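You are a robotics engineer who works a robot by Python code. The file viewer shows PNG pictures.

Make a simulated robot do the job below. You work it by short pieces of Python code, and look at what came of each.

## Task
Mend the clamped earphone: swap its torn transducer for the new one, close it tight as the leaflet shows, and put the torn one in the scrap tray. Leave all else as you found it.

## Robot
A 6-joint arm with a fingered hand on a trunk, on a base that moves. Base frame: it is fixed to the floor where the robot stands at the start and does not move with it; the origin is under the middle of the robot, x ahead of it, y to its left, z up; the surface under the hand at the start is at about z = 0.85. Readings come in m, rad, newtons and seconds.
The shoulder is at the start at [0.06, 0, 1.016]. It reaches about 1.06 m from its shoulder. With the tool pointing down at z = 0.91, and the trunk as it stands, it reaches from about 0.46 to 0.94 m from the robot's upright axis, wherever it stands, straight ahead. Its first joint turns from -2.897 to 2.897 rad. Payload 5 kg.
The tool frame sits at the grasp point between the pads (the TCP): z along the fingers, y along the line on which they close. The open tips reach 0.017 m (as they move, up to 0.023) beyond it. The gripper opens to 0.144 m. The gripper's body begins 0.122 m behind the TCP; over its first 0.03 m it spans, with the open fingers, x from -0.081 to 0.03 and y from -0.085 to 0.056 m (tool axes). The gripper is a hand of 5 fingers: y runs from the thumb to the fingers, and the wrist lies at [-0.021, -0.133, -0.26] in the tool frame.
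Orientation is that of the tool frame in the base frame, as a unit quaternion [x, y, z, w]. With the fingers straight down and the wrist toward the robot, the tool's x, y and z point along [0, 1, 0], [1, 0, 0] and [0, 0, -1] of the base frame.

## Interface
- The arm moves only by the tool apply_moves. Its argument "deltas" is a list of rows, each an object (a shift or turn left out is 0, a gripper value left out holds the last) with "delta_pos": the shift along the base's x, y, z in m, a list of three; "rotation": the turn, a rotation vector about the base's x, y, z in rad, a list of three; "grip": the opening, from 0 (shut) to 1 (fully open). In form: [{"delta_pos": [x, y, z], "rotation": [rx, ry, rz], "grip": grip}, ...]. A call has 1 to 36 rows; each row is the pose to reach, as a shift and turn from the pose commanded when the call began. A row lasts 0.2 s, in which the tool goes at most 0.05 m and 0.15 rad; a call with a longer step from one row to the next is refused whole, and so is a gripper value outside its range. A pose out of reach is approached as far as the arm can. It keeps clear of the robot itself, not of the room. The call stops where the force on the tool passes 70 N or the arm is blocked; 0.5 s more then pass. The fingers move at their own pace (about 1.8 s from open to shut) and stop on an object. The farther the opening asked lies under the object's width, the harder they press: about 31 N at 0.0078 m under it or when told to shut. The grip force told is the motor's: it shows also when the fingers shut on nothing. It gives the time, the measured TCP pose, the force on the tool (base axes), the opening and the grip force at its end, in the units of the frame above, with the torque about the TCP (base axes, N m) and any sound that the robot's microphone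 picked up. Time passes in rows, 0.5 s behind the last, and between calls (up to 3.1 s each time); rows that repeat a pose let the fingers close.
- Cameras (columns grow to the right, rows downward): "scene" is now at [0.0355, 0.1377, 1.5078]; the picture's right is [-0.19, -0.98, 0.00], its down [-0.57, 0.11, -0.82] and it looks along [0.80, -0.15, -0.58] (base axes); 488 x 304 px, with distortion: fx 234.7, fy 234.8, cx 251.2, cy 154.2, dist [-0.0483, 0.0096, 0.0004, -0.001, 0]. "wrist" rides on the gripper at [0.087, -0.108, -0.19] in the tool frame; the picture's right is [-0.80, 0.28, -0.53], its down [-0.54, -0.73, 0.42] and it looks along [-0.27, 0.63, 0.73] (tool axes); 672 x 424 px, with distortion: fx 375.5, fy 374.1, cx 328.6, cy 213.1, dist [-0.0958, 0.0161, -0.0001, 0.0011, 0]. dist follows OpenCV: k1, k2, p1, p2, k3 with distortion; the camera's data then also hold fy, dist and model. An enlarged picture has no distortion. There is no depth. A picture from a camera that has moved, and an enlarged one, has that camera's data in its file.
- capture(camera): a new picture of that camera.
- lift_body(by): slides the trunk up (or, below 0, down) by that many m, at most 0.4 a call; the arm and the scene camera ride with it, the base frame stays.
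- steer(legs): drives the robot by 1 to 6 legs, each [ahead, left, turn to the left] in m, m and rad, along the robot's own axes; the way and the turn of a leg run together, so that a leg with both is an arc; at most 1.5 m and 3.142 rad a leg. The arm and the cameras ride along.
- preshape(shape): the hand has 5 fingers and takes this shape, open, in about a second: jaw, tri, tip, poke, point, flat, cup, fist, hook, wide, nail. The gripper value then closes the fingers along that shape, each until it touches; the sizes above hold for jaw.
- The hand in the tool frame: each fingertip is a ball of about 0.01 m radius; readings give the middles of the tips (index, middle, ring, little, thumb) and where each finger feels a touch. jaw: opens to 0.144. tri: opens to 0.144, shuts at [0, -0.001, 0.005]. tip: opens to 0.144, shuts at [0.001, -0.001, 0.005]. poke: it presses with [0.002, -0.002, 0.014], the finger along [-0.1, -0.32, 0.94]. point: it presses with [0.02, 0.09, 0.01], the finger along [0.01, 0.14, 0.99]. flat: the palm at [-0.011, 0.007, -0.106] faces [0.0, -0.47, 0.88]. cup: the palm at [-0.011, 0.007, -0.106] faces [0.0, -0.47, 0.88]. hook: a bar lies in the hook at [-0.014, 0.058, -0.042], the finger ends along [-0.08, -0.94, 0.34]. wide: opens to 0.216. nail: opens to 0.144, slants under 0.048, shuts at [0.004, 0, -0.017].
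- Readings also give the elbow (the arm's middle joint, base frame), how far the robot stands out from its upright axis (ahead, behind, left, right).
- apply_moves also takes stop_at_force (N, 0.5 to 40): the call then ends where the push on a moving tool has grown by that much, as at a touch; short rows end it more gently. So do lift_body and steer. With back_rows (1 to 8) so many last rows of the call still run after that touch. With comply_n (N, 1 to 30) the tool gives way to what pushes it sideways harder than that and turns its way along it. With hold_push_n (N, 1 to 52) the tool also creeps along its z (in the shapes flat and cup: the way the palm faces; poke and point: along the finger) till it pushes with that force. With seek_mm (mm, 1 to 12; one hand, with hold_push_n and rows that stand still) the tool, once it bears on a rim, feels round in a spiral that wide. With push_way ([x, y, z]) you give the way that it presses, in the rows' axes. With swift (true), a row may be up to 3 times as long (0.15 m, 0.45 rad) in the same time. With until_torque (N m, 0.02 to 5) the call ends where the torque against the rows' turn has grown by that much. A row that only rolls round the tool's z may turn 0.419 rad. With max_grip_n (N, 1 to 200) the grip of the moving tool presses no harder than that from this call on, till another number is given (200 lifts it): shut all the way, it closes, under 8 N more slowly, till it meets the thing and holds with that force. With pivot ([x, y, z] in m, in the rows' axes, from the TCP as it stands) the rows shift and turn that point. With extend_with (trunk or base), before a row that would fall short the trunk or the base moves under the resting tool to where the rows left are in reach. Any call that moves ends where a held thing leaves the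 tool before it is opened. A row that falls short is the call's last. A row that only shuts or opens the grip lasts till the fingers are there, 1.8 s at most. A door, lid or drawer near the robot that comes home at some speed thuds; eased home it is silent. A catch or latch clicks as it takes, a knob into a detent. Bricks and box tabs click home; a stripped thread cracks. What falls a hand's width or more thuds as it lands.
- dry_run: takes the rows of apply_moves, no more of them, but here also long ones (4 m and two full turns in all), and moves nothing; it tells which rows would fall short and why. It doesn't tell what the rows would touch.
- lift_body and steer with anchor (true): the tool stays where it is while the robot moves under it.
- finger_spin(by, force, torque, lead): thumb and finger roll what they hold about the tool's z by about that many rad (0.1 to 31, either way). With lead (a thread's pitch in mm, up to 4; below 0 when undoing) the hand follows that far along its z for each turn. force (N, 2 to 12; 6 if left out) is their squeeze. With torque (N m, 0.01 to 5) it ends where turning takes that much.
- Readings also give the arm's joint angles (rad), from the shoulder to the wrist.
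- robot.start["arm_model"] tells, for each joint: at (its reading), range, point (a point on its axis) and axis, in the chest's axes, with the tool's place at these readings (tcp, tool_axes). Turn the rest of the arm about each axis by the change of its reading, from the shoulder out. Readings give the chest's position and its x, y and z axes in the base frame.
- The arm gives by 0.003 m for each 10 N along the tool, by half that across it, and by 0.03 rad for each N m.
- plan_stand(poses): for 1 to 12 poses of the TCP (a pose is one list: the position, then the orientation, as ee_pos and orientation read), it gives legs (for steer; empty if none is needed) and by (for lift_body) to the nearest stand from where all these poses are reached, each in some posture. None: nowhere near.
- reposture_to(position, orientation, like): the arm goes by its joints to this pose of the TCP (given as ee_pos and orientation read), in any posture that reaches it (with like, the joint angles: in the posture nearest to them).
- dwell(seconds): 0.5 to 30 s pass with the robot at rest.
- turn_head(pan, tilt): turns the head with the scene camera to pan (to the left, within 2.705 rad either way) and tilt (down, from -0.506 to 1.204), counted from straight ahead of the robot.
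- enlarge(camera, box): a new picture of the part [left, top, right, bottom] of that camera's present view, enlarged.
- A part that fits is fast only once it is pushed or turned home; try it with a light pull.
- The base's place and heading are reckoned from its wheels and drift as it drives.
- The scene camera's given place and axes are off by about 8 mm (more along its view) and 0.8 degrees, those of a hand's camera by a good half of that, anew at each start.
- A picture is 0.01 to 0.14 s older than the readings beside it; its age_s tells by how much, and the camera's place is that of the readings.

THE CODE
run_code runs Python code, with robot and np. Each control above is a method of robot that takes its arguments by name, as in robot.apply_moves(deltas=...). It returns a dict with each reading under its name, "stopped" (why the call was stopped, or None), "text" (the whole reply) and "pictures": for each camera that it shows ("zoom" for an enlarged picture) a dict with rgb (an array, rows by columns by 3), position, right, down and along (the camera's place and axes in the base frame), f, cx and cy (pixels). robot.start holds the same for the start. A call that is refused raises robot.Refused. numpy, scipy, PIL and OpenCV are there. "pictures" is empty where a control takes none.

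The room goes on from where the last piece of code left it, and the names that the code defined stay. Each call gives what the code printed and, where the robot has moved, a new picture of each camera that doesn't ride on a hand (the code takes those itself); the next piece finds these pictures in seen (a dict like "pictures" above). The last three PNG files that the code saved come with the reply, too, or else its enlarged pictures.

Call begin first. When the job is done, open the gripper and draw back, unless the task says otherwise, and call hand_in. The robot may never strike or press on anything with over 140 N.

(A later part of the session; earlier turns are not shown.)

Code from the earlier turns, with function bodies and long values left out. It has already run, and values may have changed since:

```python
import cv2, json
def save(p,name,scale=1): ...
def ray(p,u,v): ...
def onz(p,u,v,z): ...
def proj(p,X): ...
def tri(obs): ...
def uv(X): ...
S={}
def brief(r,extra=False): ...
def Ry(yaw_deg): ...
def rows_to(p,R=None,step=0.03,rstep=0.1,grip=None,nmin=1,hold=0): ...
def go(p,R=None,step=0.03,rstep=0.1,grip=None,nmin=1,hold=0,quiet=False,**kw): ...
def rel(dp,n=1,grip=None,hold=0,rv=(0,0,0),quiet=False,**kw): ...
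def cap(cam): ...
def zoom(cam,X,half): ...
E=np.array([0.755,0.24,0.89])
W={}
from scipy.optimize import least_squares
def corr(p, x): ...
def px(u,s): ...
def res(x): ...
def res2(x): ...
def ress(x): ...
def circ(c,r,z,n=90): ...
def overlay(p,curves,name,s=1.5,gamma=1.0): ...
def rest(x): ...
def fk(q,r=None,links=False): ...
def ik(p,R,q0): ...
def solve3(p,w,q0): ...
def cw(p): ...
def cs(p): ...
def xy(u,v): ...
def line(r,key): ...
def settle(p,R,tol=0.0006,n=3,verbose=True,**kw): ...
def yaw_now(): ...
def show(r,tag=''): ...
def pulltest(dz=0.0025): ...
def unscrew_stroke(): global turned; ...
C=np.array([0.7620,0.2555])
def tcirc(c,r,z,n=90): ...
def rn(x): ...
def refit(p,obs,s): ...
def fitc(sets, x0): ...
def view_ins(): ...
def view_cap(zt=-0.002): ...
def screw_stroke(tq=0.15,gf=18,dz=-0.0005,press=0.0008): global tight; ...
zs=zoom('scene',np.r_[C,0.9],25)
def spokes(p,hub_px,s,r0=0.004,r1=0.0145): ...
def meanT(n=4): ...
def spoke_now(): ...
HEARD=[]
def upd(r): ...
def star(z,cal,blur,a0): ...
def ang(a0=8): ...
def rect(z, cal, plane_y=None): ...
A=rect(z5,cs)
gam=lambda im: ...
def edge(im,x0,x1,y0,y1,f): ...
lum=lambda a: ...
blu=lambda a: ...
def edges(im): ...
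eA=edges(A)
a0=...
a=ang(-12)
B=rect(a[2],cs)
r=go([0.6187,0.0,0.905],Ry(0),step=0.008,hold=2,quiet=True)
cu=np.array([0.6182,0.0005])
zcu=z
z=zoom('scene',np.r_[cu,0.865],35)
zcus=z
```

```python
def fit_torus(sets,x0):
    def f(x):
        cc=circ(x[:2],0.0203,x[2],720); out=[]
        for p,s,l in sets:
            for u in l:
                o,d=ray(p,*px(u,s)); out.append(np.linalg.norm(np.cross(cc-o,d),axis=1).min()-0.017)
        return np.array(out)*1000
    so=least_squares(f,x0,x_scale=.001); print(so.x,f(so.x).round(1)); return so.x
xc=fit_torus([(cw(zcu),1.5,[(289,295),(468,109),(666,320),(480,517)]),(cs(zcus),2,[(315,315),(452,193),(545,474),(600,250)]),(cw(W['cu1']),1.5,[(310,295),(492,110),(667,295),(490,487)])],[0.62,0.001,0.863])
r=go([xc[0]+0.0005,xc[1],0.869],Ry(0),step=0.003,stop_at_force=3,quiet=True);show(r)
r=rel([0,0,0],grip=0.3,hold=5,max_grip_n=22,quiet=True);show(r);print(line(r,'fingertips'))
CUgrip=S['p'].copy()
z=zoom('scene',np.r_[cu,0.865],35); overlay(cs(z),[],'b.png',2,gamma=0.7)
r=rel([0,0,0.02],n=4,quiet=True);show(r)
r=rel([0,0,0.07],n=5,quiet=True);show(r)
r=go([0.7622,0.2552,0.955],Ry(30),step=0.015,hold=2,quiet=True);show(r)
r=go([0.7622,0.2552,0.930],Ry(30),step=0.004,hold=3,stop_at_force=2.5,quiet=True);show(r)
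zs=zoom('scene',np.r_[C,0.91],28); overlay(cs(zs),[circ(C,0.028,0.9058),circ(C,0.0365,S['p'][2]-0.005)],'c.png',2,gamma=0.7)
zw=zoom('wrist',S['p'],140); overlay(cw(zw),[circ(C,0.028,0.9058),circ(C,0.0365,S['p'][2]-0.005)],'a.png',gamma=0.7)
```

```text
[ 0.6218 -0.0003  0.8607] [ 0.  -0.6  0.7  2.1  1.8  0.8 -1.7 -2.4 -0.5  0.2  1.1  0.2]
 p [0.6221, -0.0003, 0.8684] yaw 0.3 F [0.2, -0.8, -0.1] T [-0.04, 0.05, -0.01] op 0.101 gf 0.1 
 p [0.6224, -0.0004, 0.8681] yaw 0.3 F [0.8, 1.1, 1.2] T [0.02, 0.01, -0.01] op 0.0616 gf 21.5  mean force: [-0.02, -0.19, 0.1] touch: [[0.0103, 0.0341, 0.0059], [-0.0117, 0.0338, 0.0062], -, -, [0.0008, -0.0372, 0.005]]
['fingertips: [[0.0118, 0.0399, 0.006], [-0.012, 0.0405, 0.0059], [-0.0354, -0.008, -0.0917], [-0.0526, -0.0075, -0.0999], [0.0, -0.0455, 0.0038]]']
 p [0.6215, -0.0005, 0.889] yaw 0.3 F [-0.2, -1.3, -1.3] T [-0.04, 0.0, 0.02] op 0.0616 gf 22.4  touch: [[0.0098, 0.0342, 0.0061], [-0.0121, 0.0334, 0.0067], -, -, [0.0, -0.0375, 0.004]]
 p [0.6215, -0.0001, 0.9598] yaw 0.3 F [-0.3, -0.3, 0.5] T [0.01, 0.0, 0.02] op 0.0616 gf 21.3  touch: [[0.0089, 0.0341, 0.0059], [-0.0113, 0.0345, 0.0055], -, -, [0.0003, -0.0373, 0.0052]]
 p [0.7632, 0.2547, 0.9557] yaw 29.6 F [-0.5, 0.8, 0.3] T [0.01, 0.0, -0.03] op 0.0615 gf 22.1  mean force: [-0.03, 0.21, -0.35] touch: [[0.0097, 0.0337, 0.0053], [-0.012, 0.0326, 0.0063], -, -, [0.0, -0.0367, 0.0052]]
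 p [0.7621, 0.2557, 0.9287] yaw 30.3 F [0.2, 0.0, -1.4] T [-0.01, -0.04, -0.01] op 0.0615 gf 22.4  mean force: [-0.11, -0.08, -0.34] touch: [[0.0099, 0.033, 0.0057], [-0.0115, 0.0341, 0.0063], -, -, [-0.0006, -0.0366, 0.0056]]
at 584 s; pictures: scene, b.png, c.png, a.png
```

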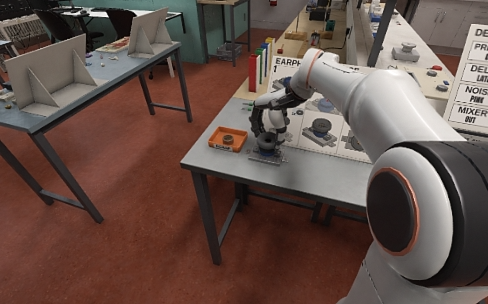

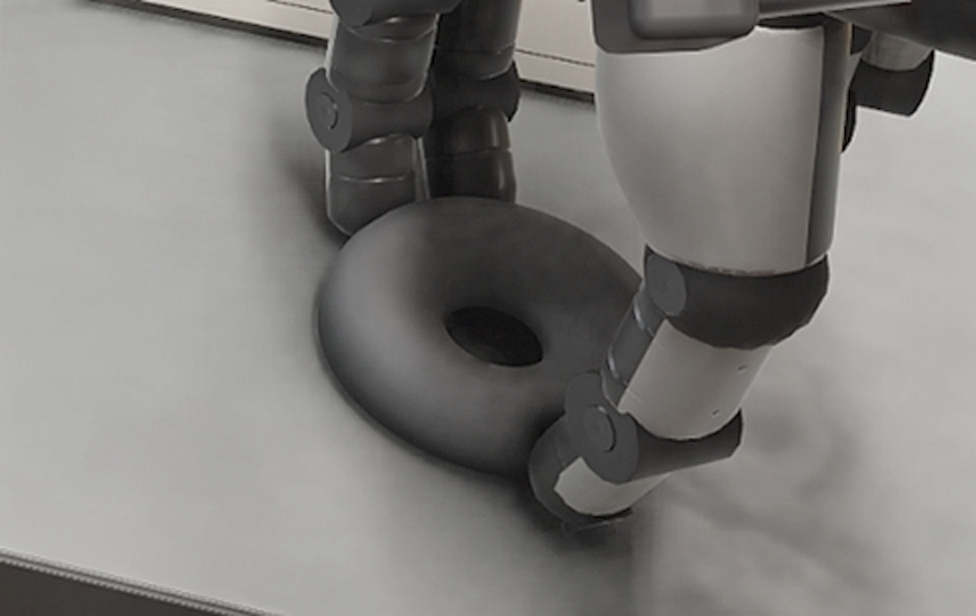

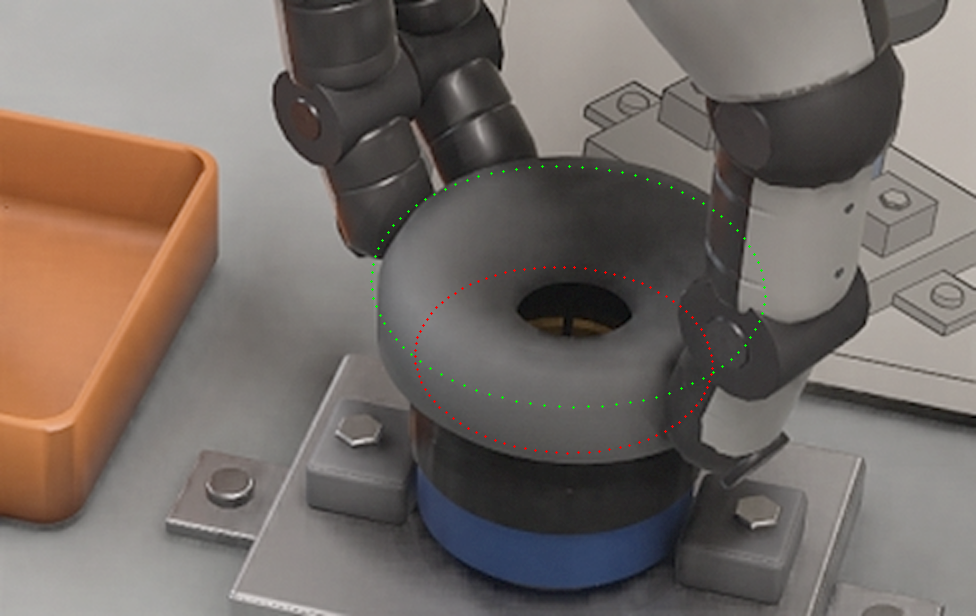

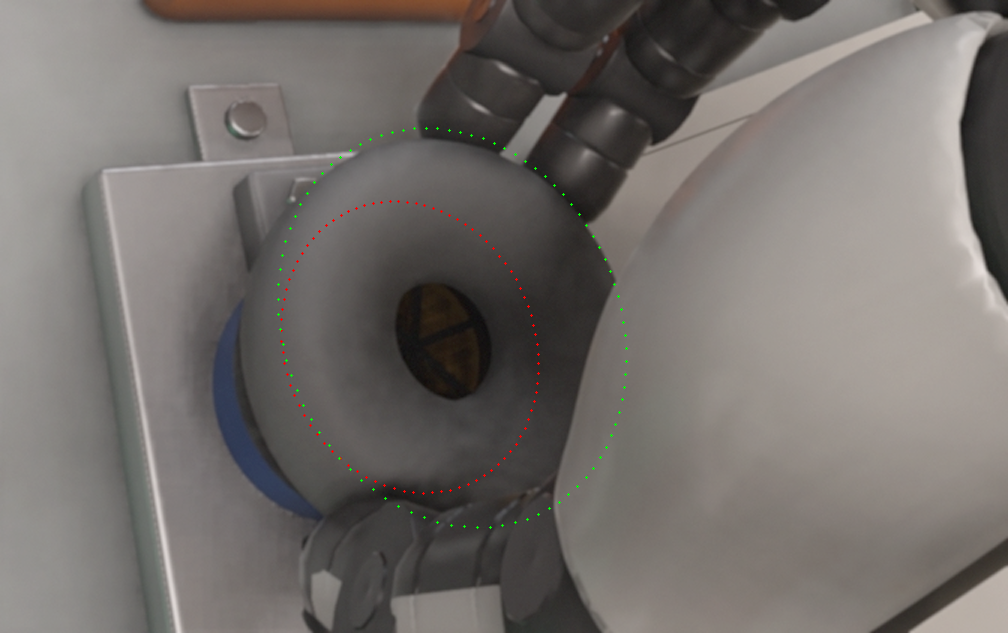

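```python
r=rel([0.001,0.001,0],n=1,hold=2,quiet=True);show(r)
r=rel([0,0,-0.018],n=30,stop_at_force=5,quiet=True);show(r)
r=upd(robot.dwell(seconds=0.6));show(r)
zs=zoom('scene',np.r_[C,0.91],28); overlay(cs(zs),[circ(C,0.028,0.9058)],'c.png',2,gamma=0.7)
zw=zoom('wrist',S['p'],140); overlay(cw(zw),[],'a.png',gamma=0.7)
```

```text
p [0.7635, 0.2568, 0.9274] yaw 30.3 F [0.2, -0.2, 0.0] T [0.02, 0.02, 0.01] op 0.0615 gf 22.0  mean force: [-0.09, -0.31, -0.35] touch: [[0.0105, 0.0337, 0.0064], [-0.0117, 0.0339, 0.0058], -, -, [-0.0002, -0.0372, 0.0046]]
HEARD 590.6 heard: snap
t 590.6 stopped stopped in row 25: the force on the tool changed by as much as was asked; the commanded pose now lies on the row's line, as far along as the tool got pos [0.7634, 0.2567, 0.9174] q [0.5, 0.866, 0.0, 0.003] F [0.1, -1.1, 0.7] T [0.07, -0.04, -0.09] open 0.0615 gf 21.9 j [0.084, 0.028, 0.0, 1.812, 0.246, 0.939, -1.112]
   | touch: [[0.0091, 0.034, 0.0056], [-0.0122, 0.0331, 0.0064], -, -, [-0.0002, -0.0368, 0.0038]]
   | joints allow a turn about the tool's z of: [2.793, -1.571]
   | heard: snap
   | stopped in row 25: the force on the tool changed by as much as was asked; the commanded pose now lies on the row's line, as far along as the tool got
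 p [0.7634, 0.2567, 0.9174] yaw 30.0 F [0.1, -1.1, 0.7] T [0.07, -0.04, -0.09] op 0.0615 gf 21.9 stopped in row 25: the force on the tool changed by as much as was asked; the commanded pose now lies on the row's line, as far along as the tool got touch: [[0.0091, 0.034, 0.0056], [-0.0122, 0.0331, 0.0064], -, -, [-0.0002, -0.0368, 0.0038]] heard: snap
 p [0.7634, 0.2567, 0.9174] yaw 30.0 F [-0.5, -1.2, 0.0] T [0.07, -0.05, -0.05] op 0.0615 gf 21.5  mean force: [0.39, -1.5, 0.78] touch: [[0.0095, 0.034, 0.0068], [-0.0113, 0.0343, 0.0066], -, -, [-0.0011, -0.0369, 0.0038]]
at 591 s; pictures: scene, c.png, a.png
```

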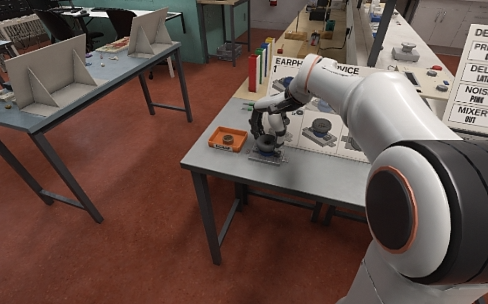

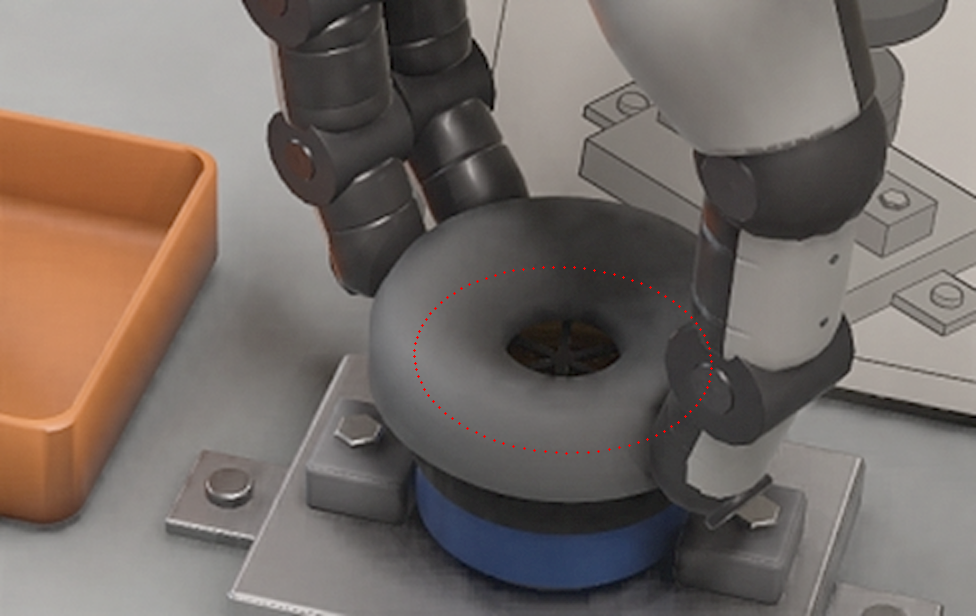

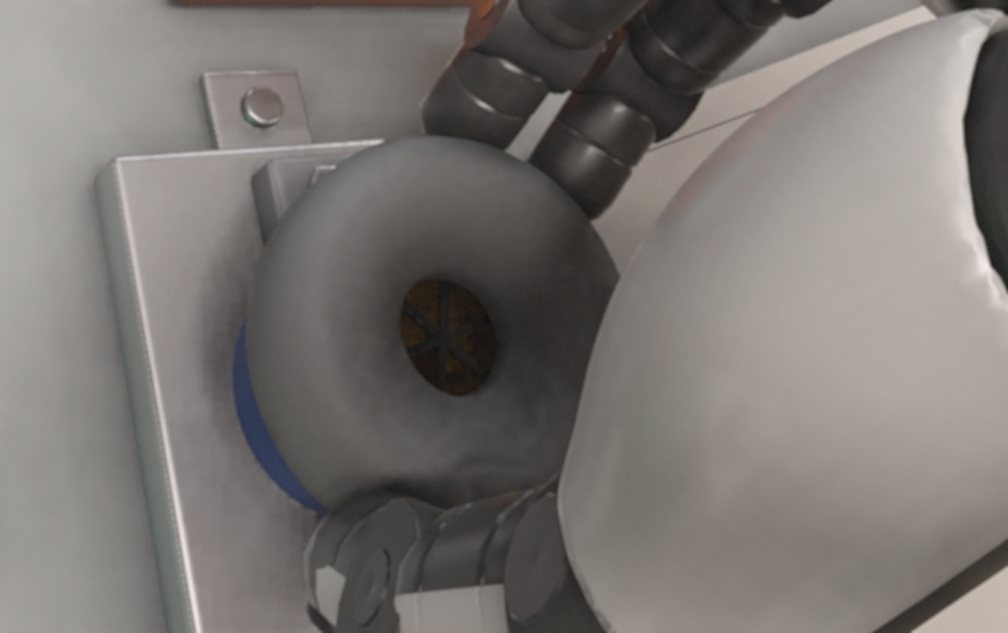

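```python
r=rel([0,-0.0004,-0.004],n=10,stop_at_force=9,quiet=True);show(r,'press')
r=upd(robot.dwell(seconds=0.6));show(r)
for i in range(8):
    r=rel([0,0,0.0008],n=1,hold=2,quiet=True);show(r,'up')
    if r['mean force'][2]<-2.5: break
r=rel([0,0,-0.003],n=4,hold=2,quiet=True);show(r,'down')
r=rel([0,0,0.001],n=1,hold=1,quiet=True);show(r)
r=rel([0,0,0],grip=0.7,hold=4,quiet=True);show(r,'open')
r=rel([0,0,0.07],n=7,quiet=True);show(r)
r=go([0.66,0.15,1.02],Ry(0),step=0.02,hold=2,grip=1.0,quiet=True);show(r)
zf=zoom('wrist',E,110); save(zf,'a.png',1.5)
zs=zoom('scene',np.r_[C,0.9],30); save(zs,'b.png',2)
print(HEARD)
```

```text
press p [0.7633, 0.2566, 0.917] yaw 30.0 F [1.5, 1.7, 7.7] T [0.03, -0.06, -0.02] op 0.0615 gf 21.5  touch: [[0.0093, 0.034, 0.0064], [-0.012, 0.0342, 0.0053], -, -, [-0.0008, -0.0375, 0.004]]
 p [0.7633, 0.2566, 0.917] yaw 30.0 F [0.7, 0.1, 6.2] T [0.06, -0.04, -0.02] op 0.0615 gf 21.8  mean force: [0.66, 0.85, 7.06] touch: [[0.0083, 0.0339, 0.0057], [-0.0121, 0.0334, 0.005], -, -, [-0.0012, -0.0364, 0.004]]
up p [0.7633, 0.2566, 0.917] yaw 30.0 F [-0.2, 0.2, 7.7] T [0.03, -0.07, -0.02] op 0.0615 gf 21.8  mean force: [1.02, 0.95, 7.08] touch: [[0.009, 0.0338, 0.0063], [-0.0122, 0.0341, 0.0061], -, -, [-0.0005, -0.0369, 0.0038]]
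up p [0.7633, 0.2566, 0.9171] yaw 30.0 F [1.7, 0.6, 5.0] T [0.02, -0.03, 0.01] op 0.0618 gf 22.0  mean force: [1.01, 1.11, 4.91] touch: [[0.0092, 0.0342, 0.0058], [-0.0118, 0.0333, 0.0052], -, -, [-0.0005, -0.0371, 0.0034]]
up p [0.7634, 0.2566, 0.9171] yaw 30.2 F [0.9, 1.0, 3.3] T [-0.02, -0.02, -0.04] op 0.062 gf 22.2  mean force: [1.31, 1.24, 3.47] touch: [[0.0087, 0.0346, 0.0065], [-0.0122, 0.0344, 0.0057], -, -, [0.0005, -0.0367, 0.0037]]
up p [0.7634, 0.2565, 0.9171] yaw 30.2 F [0.8, 1.3, 2.3] T [0.03, -0.09, 0.03] op 0.062 gf 22.1  mean force: [1.46, 1.02, 2.28] touch: [[0.0087, 0.0334, 0.0057], [-0.012, 0.0334, 0.0061], -, -, [0.0001, -0.0371, 0.0045]]
up p [0.7634, 0.2565, 0.9171] yaw 30.2 F [1.2, 2.3, 2.2] T [0.04, -0.03, 0.03] op 0.062 gf 21.6  mean force: [1.89, 1.61, 2.27] touch: [[0.0091, 0.0336, 0.0059], [-0.0115, 0.0339, 0.0063], -, -, [0.0002, -0.0373, 0.0034]]
up p [0.7634, 0.2565, 0.9172] yaw 30.2 F [2.1, 1.9, 0.7] T [0.02, -0.06, 0.01] op 0.062 gf 21.6  mean force: [2.03, 1.8, 0.54] touch: [[0.0085, 0.0341, 0.0059], [-0.0119, 0.0339, 0.0053], -, -, [-0.0008, -0.0373, 0.0034]]
up p [0.7633, 0.2565, 0.9173] yaw 30.2 F [2.6, 1.1, -0.8] T [0.04, -0.08, 0.01] op 0.0621 gf 21.7  mean force: [2.61, 1.85, -1.57] touch: [[0.0086, 0.0338, 0.0052], [-0.0124, 0.0338, 0.0064], -, -, [0.001, -0.0363, 0.004]]
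up p [0.7633, 0.2565, 0.9175] yaw 30.0 F [3.0, 3.0, -3.0] T [0.03, -0.04, 0.01] op 0.0621 gf 22.0  mean force: [2.68, 2.17, -3.14] touch: [[0.0095, 0.0345, 0.005], [-0.0126, 0.034, 0.0054], -, -, [-0.0007, -0.0371, 0.0051]]
down p [0.7634, 0.2565, 0.9171] yaw 30.1 F [1.8, 1.5, 3.4] T [0.03, -0.05, 0.01] op 0.062 gf 21.6  mean force: [1.96, 2.55, 2.21] touch: [[0.0088, 0.0343, 0.0062], [-0.0115, 0.0348, 0.0057], -, -, [-0.0001, -0.0368, 0.0036]]
 p [0.7634, 0.2567, 0.9172] yaw 30.1 F [1.0, 0.6, -0.4] T [-0.01, -0.04, 0.04] op 0.062 gf 21.7  touch: [[0.009, 0.0337, 0.0058], [-0.0125, 0.0346, 0.0065], -, -, [-0.0003, -0.0371, 0.0038]]
open p [0.7632, 0.2564, 0.9175] yaw 30.1 F [-0.2, -0.4, 0.3] T [-0.02, 0.0, -0.03] op 0.1012 gf 0.0  mean force: [0.41, -0.1, 0.14]
 p [0.7629, 0.2563, 0.9864] yaw 30.1 F [0.9, 0.4, 0.0] T [-0.03, 0.02, 0.02] op 0.1012 gf 0.1 
 p [0.6583, 0.15, 1.0214] yaw 0.2 F [-0.6, -0.1, 0.0] T [-0.01, 0.01, 0.03] op 0.1365 gf 0.0  mean force: [-0.58, -0.22, -0.45]
[(590.6, 'heard: snap')]
at 611 s; pictures: scene, a.png, b.png
```

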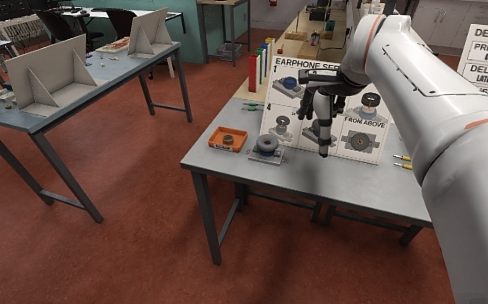

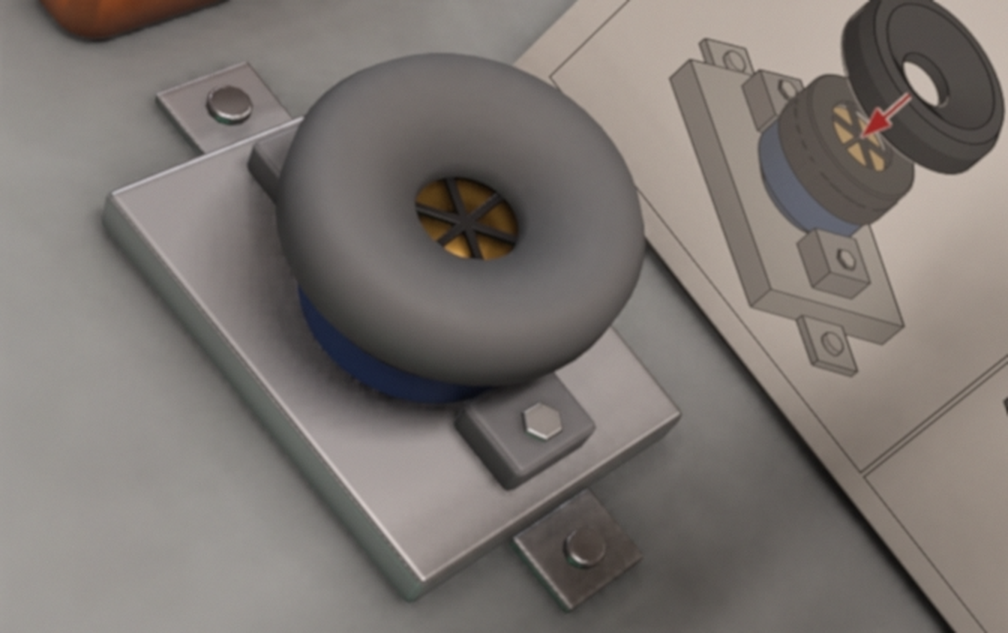

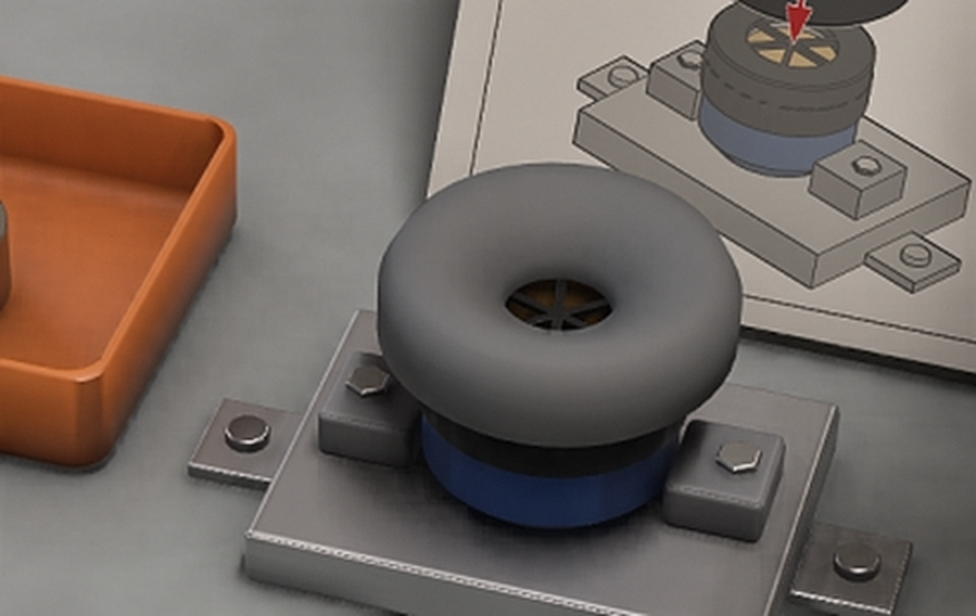

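```python
p=cw(zf); hub=onz(p,*px((465,223),1.5),0.9055)
for u in [(450,180),(501,196),(516,241),(421,211)]:
    X=onz(p,*px(u,1.5),0.9055)-hub; print(round((np.degrees(np.arctan2(X[1],X[0]))+30)%60-30,1),end=' ')
r=go([0.64,0.08,1.08],Ry(-5),step=0.02,hold=2,grip=1.0,quiet=True);show(r)
z=zoom('scene',np.array([0.80,0.31,0.88]),55); save(z,'a.png',2)
robot.turn_head(pan=-0.35,tilt=0.68)
save(cap('scene'),'b.png',2)
save(cap('wrist'),'c.png',1.5)
print(HEARD)
```

```text
-13.0 -12.7 -12.8 -7.5  p [0.6417, 0.0799, 1.0796] yaw -4.7 F [-0.8, 0.0, -0.4] T [-0.02, 0.01, -0.01] op 0.1365 gf 0.0  mean force: [-0.09, -0.25, 0.31]
[(590.6, 'heard: snap')]
at 620 s; pictures: scene, a.png, b.png, c.png
```

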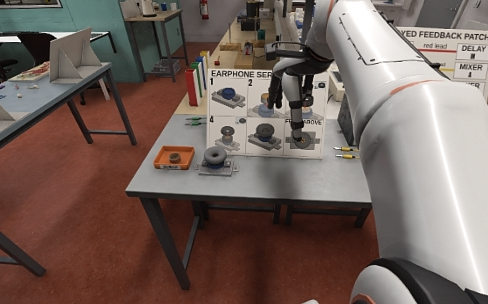

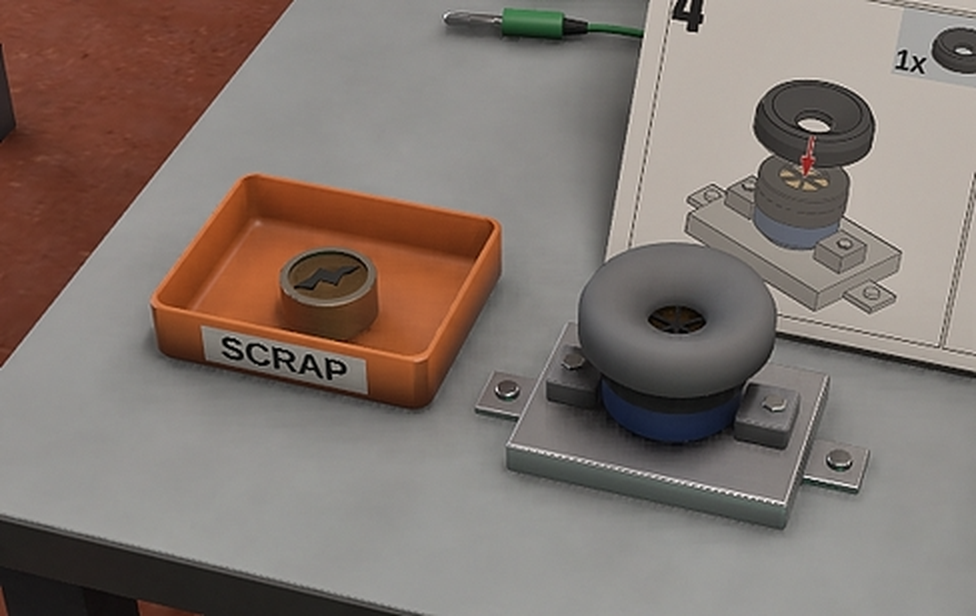

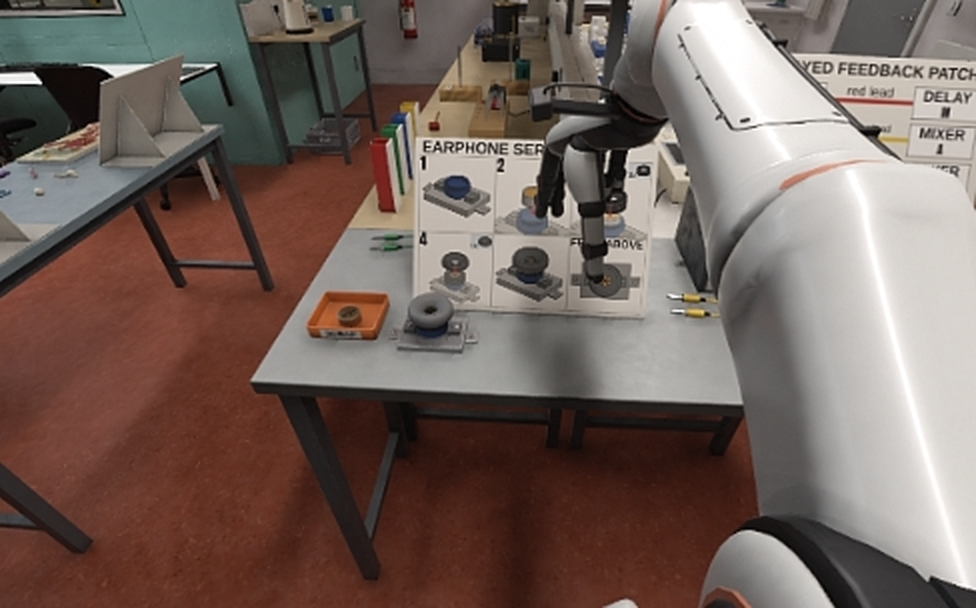

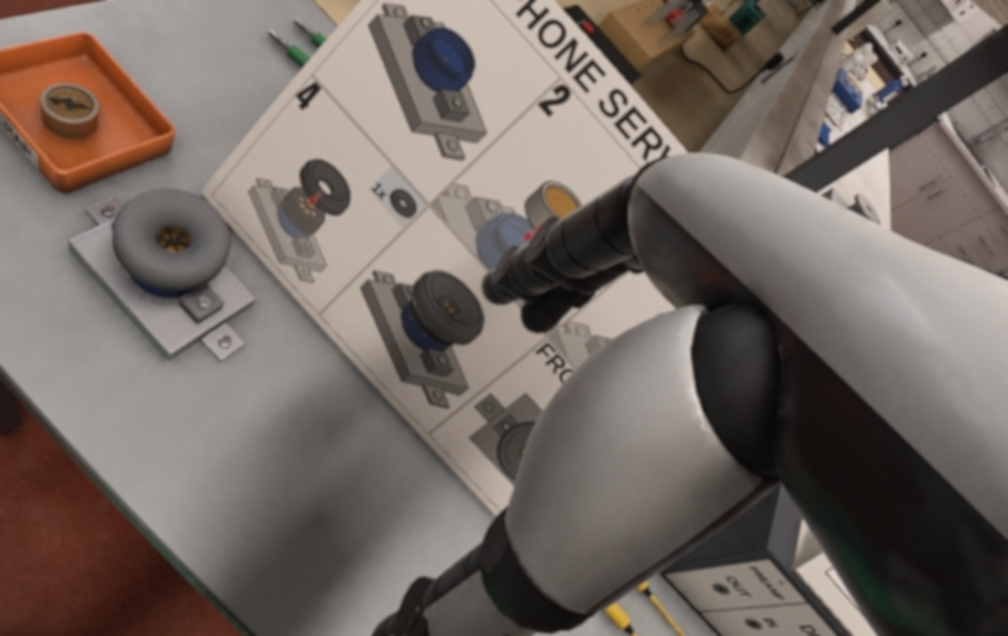

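Request:
hand_in()

```text
Handed in.
```

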